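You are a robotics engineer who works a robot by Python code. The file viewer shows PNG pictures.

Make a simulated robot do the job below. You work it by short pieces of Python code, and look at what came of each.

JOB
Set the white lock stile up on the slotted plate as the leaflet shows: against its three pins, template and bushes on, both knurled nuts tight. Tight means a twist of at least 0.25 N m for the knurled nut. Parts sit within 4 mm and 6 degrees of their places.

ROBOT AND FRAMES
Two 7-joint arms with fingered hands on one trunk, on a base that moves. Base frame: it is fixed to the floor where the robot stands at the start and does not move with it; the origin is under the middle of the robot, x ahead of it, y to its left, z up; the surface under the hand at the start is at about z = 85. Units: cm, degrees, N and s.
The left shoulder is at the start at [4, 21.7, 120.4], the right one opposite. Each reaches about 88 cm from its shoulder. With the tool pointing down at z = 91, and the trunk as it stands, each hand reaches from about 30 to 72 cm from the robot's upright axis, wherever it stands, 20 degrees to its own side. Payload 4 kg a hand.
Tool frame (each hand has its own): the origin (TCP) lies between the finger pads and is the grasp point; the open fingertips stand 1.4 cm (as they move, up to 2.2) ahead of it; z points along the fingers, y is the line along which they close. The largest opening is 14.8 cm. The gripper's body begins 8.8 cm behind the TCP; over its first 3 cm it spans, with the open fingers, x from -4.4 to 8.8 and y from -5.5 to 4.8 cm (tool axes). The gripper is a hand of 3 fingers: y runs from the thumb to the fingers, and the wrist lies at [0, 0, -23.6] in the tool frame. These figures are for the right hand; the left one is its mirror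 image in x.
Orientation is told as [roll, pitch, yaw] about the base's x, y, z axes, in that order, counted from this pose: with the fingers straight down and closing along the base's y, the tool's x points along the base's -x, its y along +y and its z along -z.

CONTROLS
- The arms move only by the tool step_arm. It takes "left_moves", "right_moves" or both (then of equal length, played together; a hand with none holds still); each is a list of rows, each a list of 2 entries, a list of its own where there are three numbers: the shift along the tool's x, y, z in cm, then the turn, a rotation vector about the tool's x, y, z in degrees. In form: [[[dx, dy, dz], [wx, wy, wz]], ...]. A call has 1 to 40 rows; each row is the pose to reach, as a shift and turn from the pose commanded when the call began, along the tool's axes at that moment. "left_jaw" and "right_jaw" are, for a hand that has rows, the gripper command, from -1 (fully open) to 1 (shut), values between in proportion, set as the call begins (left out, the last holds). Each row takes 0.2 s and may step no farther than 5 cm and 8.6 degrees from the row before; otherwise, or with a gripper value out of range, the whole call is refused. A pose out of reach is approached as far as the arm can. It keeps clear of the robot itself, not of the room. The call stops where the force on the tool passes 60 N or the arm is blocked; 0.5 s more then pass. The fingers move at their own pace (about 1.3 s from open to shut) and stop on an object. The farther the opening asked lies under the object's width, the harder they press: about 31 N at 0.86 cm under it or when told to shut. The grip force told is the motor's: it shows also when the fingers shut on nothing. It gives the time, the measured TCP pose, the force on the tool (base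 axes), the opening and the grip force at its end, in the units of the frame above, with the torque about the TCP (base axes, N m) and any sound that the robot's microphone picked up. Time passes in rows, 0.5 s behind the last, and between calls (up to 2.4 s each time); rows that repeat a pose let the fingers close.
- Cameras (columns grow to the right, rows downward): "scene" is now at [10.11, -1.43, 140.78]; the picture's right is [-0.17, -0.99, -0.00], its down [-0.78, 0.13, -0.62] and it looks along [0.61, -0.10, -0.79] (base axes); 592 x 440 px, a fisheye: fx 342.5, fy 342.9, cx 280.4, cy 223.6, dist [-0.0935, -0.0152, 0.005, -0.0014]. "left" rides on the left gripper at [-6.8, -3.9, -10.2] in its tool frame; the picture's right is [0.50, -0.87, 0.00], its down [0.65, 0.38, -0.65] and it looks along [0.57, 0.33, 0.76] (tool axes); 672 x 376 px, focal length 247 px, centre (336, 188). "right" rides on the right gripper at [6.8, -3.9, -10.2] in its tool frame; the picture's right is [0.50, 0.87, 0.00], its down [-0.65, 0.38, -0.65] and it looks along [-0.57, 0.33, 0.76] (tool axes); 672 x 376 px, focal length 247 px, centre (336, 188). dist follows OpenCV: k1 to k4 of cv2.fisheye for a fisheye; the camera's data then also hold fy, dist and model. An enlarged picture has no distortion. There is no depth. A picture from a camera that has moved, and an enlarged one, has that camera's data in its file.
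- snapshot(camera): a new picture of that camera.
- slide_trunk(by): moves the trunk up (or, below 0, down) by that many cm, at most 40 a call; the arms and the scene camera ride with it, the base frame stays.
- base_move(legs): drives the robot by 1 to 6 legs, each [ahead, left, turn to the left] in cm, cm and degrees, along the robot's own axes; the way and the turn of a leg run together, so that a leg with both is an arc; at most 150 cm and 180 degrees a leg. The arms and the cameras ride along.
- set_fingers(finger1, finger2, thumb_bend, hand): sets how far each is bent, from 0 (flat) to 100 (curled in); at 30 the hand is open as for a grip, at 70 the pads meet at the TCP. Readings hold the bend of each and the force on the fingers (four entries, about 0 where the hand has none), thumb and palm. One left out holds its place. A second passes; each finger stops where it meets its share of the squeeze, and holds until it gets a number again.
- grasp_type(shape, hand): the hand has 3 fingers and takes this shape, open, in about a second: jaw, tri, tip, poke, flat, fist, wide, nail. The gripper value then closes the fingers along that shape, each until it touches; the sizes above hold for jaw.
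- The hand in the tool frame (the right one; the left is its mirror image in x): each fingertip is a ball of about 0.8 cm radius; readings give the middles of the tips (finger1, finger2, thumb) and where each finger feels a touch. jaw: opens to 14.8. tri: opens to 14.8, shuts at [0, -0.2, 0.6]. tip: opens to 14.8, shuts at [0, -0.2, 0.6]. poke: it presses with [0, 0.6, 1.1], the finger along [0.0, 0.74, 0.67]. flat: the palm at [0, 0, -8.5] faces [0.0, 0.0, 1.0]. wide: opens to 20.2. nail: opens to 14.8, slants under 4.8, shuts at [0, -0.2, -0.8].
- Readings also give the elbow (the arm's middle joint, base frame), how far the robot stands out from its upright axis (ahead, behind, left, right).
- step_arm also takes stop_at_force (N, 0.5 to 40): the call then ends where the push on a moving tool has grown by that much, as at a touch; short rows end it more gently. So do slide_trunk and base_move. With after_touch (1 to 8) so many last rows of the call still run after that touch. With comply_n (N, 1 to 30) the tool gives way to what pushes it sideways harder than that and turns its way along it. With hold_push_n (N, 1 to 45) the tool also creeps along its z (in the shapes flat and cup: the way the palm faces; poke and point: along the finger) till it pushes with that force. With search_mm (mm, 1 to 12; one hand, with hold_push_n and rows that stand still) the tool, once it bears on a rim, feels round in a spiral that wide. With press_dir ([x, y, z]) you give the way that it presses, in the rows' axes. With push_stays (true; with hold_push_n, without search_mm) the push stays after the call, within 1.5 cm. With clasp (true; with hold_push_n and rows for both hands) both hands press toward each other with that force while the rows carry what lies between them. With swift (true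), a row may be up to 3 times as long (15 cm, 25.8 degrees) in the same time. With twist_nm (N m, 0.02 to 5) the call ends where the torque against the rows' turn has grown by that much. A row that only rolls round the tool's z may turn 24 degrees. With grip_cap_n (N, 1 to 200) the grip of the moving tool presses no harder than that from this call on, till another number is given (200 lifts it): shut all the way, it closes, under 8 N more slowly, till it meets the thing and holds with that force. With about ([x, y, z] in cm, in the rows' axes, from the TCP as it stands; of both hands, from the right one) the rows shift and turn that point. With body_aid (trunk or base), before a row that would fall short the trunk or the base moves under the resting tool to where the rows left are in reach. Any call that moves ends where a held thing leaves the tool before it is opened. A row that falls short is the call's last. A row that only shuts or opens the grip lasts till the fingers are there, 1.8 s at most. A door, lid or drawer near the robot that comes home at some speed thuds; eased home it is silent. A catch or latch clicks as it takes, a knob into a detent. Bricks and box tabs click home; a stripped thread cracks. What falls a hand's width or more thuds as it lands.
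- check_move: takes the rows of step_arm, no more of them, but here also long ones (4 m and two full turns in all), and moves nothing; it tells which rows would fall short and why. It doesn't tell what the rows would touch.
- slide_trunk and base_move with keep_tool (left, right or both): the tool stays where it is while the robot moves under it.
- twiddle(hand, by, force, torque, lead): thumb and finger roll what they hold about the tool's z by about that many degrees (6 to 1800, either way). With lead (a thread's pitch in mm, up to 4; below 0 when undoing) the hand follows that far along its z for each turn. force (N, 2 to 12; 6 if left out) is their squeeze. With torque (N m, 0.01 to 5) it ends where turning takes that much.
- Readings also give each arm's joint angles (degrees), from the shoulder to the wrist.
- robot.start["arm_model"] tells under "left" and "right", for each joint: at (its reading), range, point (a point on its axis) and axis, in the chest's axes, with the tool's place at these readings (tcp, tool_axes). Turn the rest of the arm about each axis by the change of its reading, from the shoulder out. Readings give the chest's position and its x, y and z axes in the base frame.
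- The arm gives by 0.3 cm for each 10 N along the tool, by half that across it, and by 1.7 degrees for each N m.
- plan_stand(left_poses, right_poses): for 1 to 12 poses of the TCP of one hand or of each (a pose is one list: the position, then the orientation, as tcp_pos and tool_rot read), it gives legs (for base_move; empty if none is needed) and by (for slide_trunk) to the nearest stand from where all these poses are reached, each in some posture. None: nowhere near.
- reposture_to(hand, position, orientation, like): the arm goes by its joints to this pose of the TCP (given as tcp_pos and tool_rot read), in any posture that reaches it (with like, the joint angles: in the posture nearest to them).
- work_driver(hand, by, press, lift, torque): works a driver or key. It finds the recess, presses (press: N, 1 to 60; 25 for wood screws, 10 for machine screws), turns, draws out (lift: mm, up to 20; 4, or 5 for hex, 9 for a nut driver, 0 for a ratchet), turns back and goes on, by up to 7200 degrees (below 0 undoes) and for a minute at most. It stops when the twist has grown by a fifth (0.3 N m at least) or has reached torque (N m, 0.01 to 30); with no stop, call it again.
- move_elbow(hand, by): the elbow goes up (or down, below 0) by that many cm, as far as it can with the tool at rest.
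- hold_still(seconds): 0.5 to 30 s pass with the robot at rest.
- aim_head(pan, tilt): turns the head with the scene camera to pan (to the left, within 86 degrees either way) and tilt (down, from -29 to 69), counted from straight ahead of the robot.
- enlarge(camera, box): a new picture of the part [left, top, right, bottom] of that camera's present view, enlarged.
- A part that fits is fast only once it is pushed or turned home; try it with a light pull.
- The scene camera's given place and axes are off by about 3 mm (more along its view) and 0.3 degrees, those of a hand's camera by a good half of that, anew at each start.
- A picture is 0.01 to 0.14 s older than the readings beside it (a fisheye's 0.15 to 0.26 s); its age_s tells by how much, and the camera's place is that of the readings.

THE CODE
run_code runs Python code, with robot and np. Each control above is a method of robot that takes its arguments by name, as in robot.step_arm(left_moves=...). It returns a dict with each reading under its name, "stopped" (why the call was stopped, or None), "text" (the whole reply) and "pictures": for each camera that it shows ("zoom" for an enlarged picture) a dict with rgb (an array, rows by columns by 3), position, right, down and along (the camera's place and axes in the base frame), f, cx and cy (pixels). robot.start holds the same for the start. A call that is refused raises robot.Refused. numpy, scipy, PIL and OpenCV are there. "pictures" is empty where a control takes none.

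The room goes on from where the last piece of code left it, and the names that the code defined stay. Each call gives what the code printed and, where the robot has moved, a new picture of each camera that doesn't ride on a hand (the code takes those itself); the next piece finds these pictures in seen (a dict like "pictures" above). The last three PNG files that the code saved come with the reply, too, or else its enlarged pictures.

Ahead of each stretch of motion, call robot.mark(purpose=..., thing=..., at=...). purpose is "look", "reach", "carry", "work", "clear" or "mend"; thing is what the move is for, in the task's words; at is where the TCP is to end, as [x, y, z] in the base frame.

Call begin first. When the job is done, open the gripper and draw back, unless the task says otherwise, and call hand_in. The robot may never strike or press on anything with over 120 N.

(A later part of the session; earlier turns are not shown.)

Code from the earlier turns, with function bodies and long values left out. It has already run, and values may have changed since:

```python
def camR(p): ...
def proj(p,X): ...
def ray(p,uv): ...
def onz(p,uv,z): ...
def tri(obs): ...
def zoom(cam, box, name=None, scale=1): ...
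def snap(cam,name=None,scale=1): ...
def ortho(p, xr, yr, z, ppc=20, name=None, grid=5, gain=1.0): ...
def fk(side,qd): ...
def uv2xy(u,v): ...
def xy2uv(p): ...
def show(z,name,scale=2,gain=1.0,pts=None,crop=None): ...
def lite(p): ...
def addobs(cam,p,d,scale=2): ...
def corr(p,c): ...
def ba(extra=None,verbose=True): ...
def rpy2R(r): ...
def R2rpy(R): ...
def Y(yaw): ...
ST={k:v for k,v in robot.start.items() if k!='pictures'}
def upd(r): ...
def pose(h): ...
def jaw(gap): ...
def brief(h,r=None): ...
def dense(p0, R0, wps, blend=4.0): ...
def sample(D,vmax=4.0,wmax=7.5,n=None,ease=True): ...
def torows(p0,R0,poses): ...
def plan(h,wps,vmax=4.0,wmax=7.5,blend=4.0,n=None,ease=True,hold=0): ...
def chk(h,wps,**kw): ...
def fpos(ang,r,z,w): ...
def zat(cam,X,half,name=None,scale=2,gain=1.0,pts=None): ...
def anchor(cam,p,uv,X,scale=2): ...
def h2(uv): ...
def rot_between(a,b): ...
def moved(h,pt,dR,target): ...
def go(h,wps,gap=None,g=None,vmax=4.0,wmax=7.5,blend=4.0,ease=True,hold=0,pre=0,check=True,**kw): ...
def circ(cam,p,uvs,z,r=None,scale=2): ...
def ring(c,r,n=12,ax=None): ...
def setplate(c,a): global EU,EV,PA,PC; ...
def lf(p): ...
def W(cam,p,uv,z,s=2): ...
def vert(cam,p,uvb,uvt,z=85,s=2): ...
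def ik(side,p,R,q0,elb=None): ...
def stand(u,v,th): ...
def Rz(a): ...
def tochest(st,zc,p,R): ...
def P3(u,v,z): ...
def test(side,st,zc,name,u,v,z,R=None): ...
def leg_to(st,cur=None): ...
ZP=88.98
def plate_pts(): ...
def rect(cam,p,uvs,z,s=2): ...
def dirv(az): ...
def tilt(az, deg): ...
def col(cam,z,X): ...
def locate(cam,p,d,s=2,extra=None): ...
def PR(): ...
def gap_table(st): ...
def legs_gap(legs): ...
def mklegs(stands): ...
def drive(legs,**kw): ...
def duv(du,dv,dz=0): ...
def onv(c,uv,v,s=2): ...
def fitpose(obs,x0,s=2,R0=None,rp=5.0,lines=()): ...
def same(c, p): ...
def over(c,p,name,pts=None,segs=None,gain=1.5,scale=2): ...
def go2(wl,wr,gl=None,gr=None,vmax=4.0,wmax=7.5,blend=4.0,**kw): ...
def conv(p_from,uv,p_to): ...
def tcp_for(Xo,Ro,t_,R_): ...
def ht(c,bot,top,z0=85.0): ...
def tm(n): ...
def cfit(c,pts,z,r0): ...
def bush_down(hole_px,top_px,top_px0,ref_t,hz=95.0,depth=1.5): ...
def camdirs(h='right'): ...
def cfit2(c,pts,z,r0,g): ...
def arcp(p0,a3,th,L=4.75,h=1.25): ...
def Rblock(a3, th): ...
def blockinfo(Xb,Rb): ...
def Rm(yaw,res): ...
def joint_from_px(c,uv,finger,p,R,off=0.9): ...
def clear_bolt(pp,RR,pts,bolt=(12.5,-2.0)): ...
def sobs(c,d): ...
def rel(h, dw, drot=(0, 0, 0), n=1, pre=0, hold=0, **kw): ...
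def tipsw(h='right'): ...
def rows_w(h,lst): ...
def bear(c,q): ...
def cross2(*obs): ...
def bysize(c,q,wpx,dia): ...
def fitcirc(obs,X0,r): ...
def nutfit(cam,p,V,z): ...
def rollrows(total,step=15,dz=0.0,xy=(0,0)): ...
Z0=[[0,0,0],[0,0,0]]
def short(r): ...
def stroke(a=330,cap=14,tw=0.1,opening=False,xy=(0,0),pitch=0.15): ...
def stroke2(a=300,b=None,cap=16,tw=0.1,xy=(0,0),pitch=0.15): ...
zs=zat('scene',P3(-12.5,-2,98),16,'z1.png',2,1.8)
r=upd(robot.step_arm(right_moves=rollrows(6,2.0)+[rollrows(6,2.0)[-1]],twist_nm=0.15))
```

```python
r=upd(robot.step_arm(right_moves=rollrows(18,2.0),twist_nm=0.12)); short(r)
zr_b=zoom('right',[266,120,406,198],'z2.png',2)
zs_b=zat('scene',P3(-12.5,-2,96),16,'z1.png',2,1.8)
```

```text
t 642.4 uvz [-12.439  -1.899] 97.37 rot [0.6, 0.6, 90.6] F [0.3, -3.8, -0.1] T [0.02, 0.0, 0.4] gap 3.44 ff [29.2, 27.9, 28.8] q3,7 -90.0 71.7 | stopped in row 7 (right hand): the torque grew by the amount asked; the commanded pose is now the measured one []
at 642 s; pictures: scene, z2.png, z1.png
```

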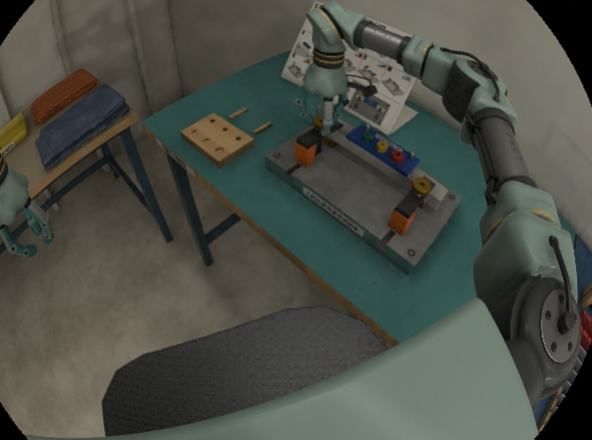

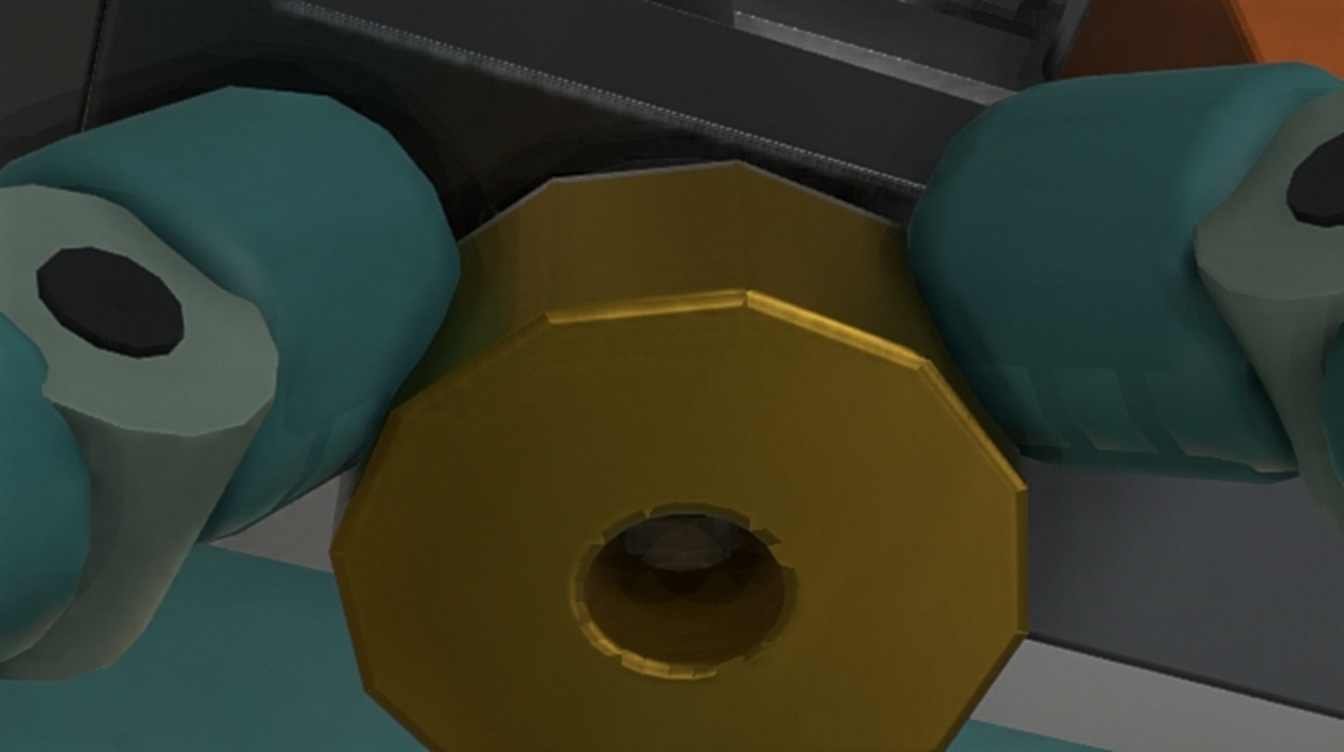

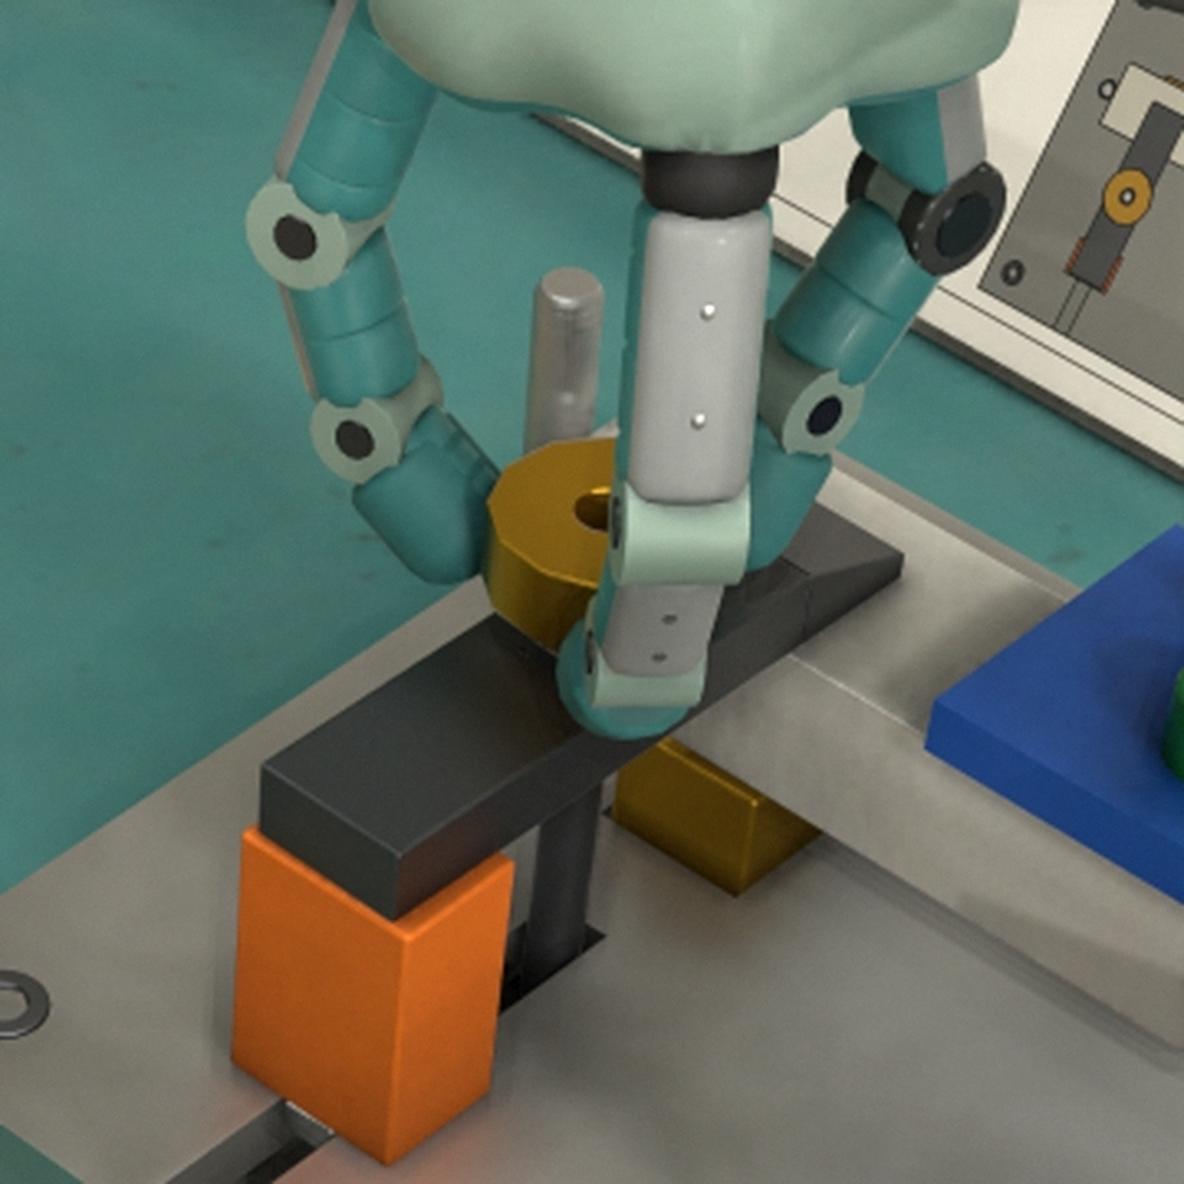

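```python
end=P3(33,-4,108)
robot.mark(purpose='clear',thing='knurled nut',at=[round(float(x),1) for x in end])
p,R=pose('right')
r=go('right',[(p+np.array([0,0,4.5]),R),(P3(-5,-3,106.5),Y(95)),(end,Y(110))],gap=6.0,pre=2,vmax=3.5,blend=2.5)
cs=snap('scene','s.png',2)
z1=zat('scene',P3(-9,-1,93),45,'z1.png',2,1.6)
z2=zat('scene',P3(9,-1,93),50,'z2.png',2,1.6)
```

```text
right t 648.4 pos [57.1, -50.04, 107.89] rot [0.1, -0.1, 109.2] F [0.8, -0.1, -0.4] T [-0.02, 0.02, -0.04] gap 5.97 grip 0.0 stopped None
   tips [[3.36, 1.92, 0.57], [-3.18, 1.89, 0.54], [-0.03, -3.73, 0.65]] ff [0.0, 0.0, 0.0, 0.0, 0.0, 0.0] q [98.6, 112.2, -68.6, 135.2, -130.4, 147.5, 27.5]
   > right joints allow a turn about the tool's z of: [150.0, -210.0]
   > stops so far: 1
at 648 s; pictures: scene, s.png, z1.png, z2.png
```

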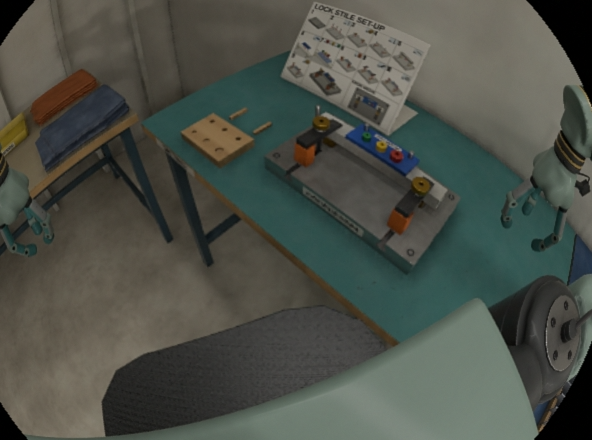

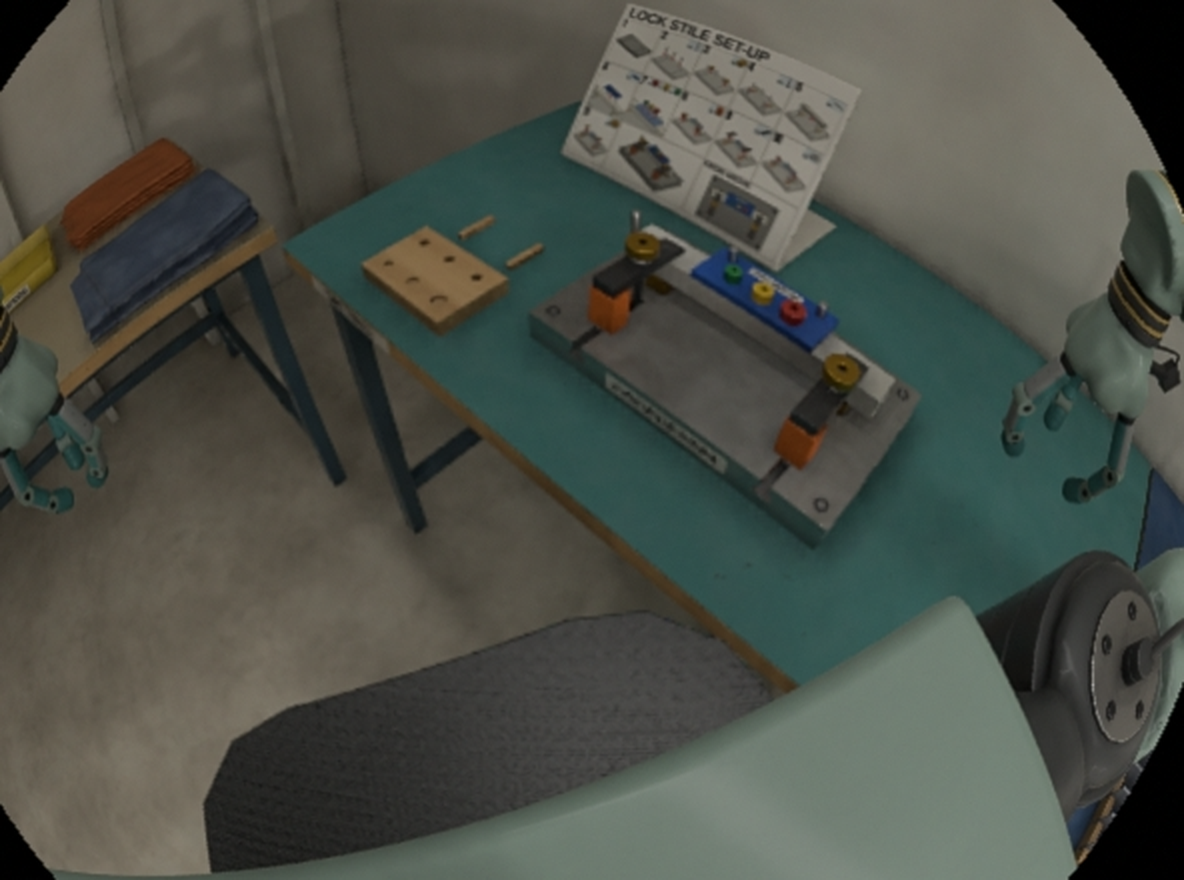

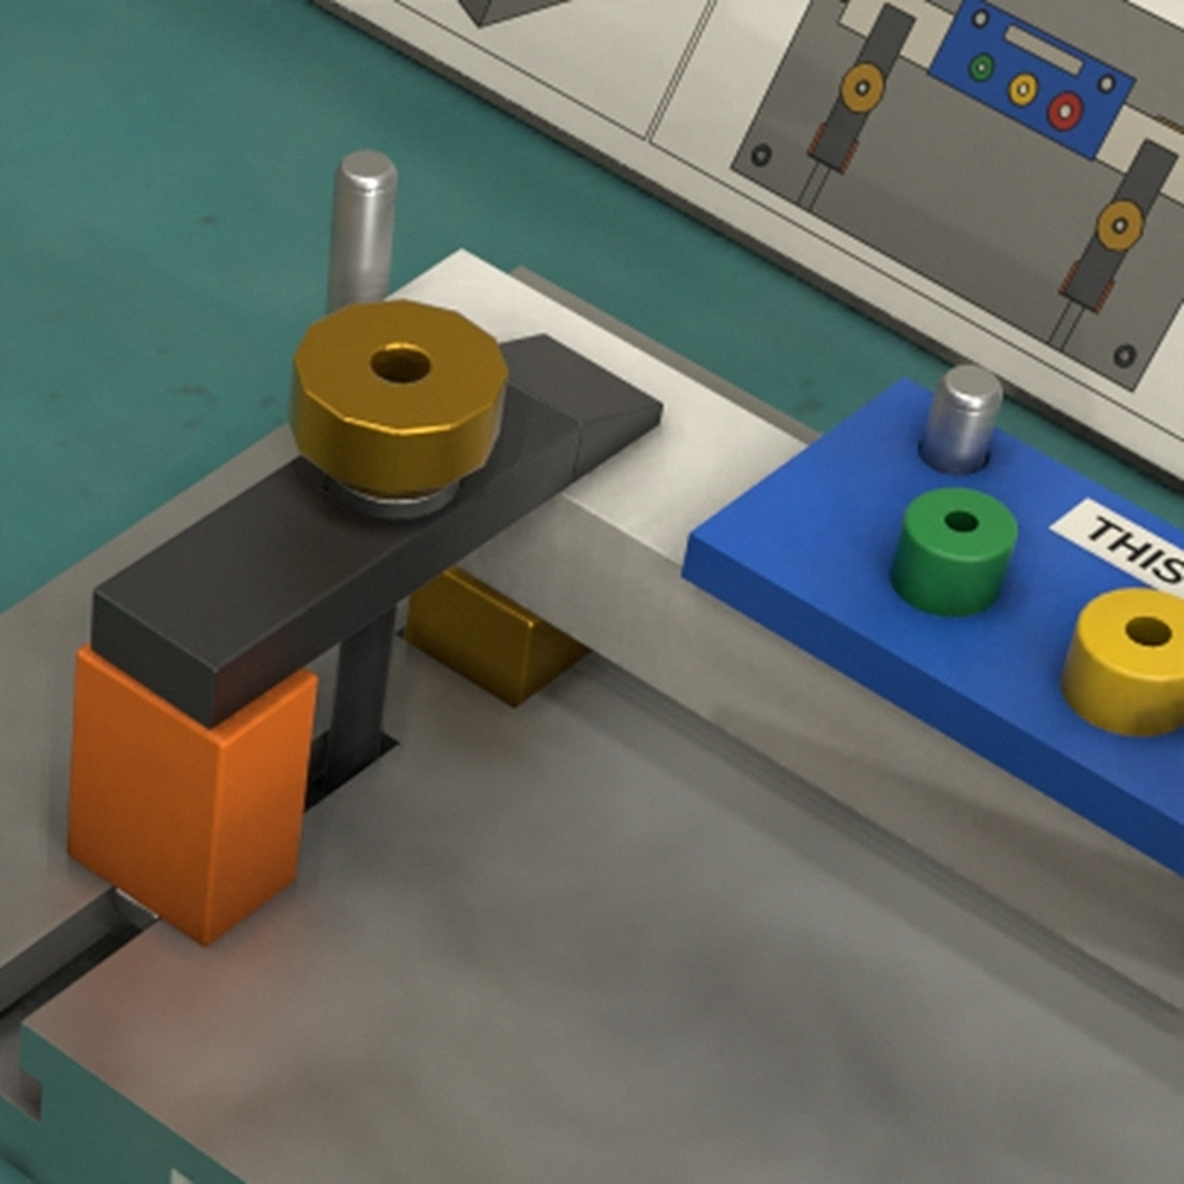

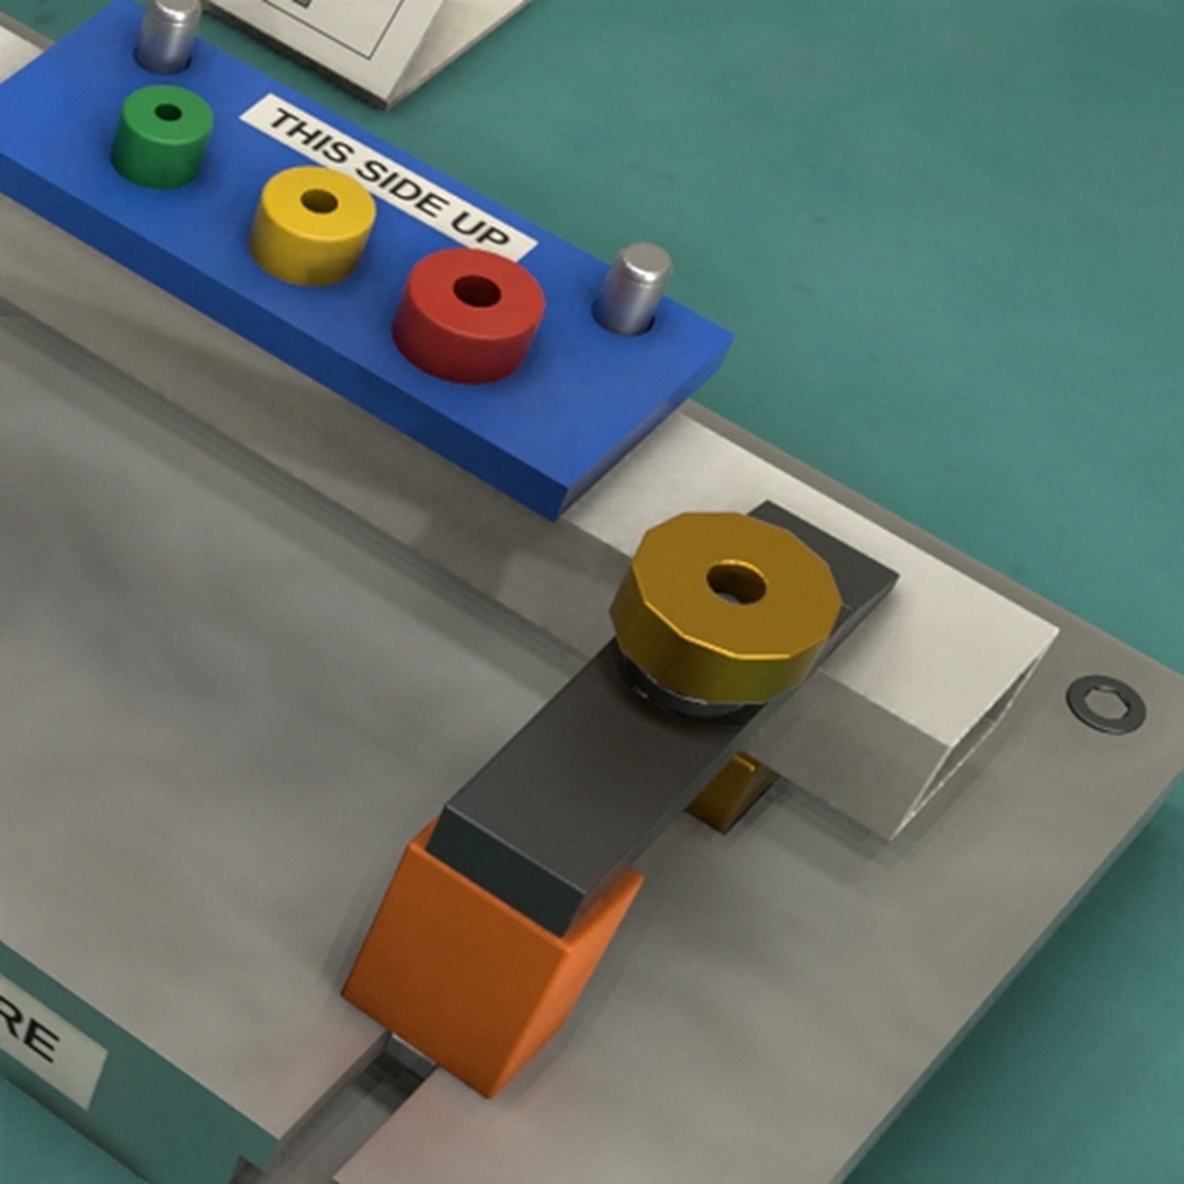

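```python
print('L: slot end',W('scene',z1,(400,742),ZP),'(nominal -11.91,-1.39)')
print(' strap',W('scene',z1,(96,593),95.4),W('scene',z1,(217,671),95.4),W('scene',z1,(581,424),95.4),'heel',W('scene',z1,(79,650),94),W('scene',z1,(221,743),94),'nut',W('scene',z1,(400,364),97.65))
print(' stile',W('scene',z1,(462,249),94),'templ',W('scene',z1,(691,533),95),'pins',W('scene',z1,(367,165),96.5),W('scene',z1,(972,381),96.5),'green',W('scene',z1,(961,521),96.45))
print('R: screw',W('scene',z2,(1106,704),ZP),'(nominal 18,10)')
print(' strap',W('scene',z2,(446,805),95.4),W('scene',z2,(585,892),95.4),W('scene',z2,(900,574),94.5),'heel',W('scene',z2,(410,843),94),W('scene',z2,(567,952),94),'nut',W('scene',z2,(736,582),97.65))
print(' stile',W('scene',z2,(948,746),94),W('scene',z2,(1059,630),94),'templ',W('scene',z2,(567,488),95),'pin',W('scene',z2,(646,259),96.5),'bushes',W('scene',z2,(319,201),96.45),W('scene',z2,(477,291),96.45))
robot.mark(purpose='clear',thing='lock stile set-up',at=[round(float(x),1) for x in ST['right_tcp_pos']])
r=upd(robot.step_arm(right_moves=[Z0],left_moves=[Z0],right_jaw=-1,left_jaw=-1)); brief('right',r); brief('left',r)
```

```text
L: slot end [-12.01  -1.27  88.98] (nominal -11.91,-1.39)
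 strap [-14.09  -8.07  95.4 ] [-11.2   -8.07  95.4 ] [-11.05   1.67  95.4 ] heel [-14.36  -8.15  94.  ] [-10.91  -8.15  94.  ] nut [-12.73  -1.81  97.65]
 stile [-17.2   5.8  94. ] templ [-7.96  1.11 95.  ] pins [-18.08   3.6   96.5 ] [-6.03  6.42 96.5 ] green [-3.87  3.15 96.45]
R: screw [17.9  10.18 88.98] (nominal 18,10)
 strap [10.98 -8.16 95.4 ] [13.9  -8.11 95.4 ] [13.84  4.18 94.5 ] heel [10.67 -8.18 94.  ] [14.17 -8.3  94.  ] nut [12.36 -1.78 97.65]
 stile [16.68  1.27 94.  ] [16.75  5.62 94.  ] templ [ 7.98  0.99 95.  ] pin [ 6.   6.3 96.5] bushes [ 0.12  3.04 96.45] [ 4.04  3.02 96.45]
right t 649.9 pos [57.1, -50.07, 107.89] rot [0.1, -0.1, 109.2] F [-0.5, 0.0, 0.0] T [0.02, 0.0, -0.03] gap 14.58 grip 0.0 stopped None
   tips [[7.11, 4.2, 0.57], [-7.09, 4.09, 0.5], [0.0, -8.21, 0.56]] ff [0.0, 0.1, 0.0, 0.1, 0.0, 0.1] q [98.6, 112.3, -68.6, 135.2, -130.4, 147.5, 27.5]
   > right_mean force: [-0.17, 0.07, -0.05]
   > left joints allow a turn about the tool's z of: [210.0, -170.0]
   > right joints allow a turn about the tool's z of: [150.0, -210.0]
   > stops so far: 1
left t 649.9 pos [-11.46, -7.93, 104.05] rot [0.4, 0.3, -175.2] F [0.2, 0.1, -0.3] T [0.03, -0.02, 0.02] gap 14.75 grip 0.1 stopped None
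   tips [[-7.1, 4.13, 0.56], [7.1, 4.14, 0.57], [-0.06, -8.24, 0.63]] ff [0.1, 0.0, 0.0, 0.1, 0.1, 0.1] q [94.2, 51.1, -82.2, 107.6, -126.8, 123.5, 28.7]
   > left_mean force: [-0.1, 0.31, -0.06]
   > left joints allow a turn about the tool's z of: [210.0, -170.0]
   > right joints allow a turn about the tool's z of: [150.0, -210.0]
   > stops so far: 1
at 650 s; pictures: scene
```

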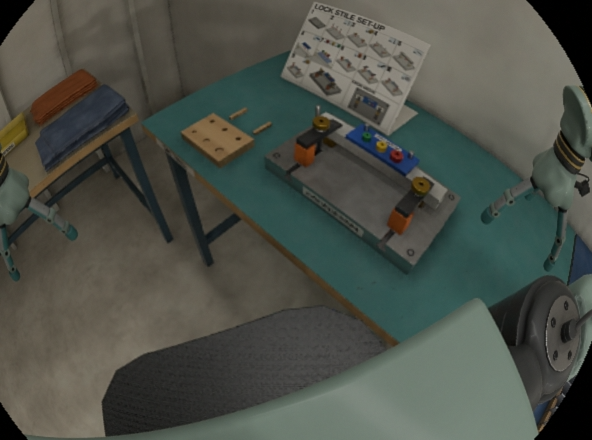

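Request:
hand_in()

```text
Handed in.
```

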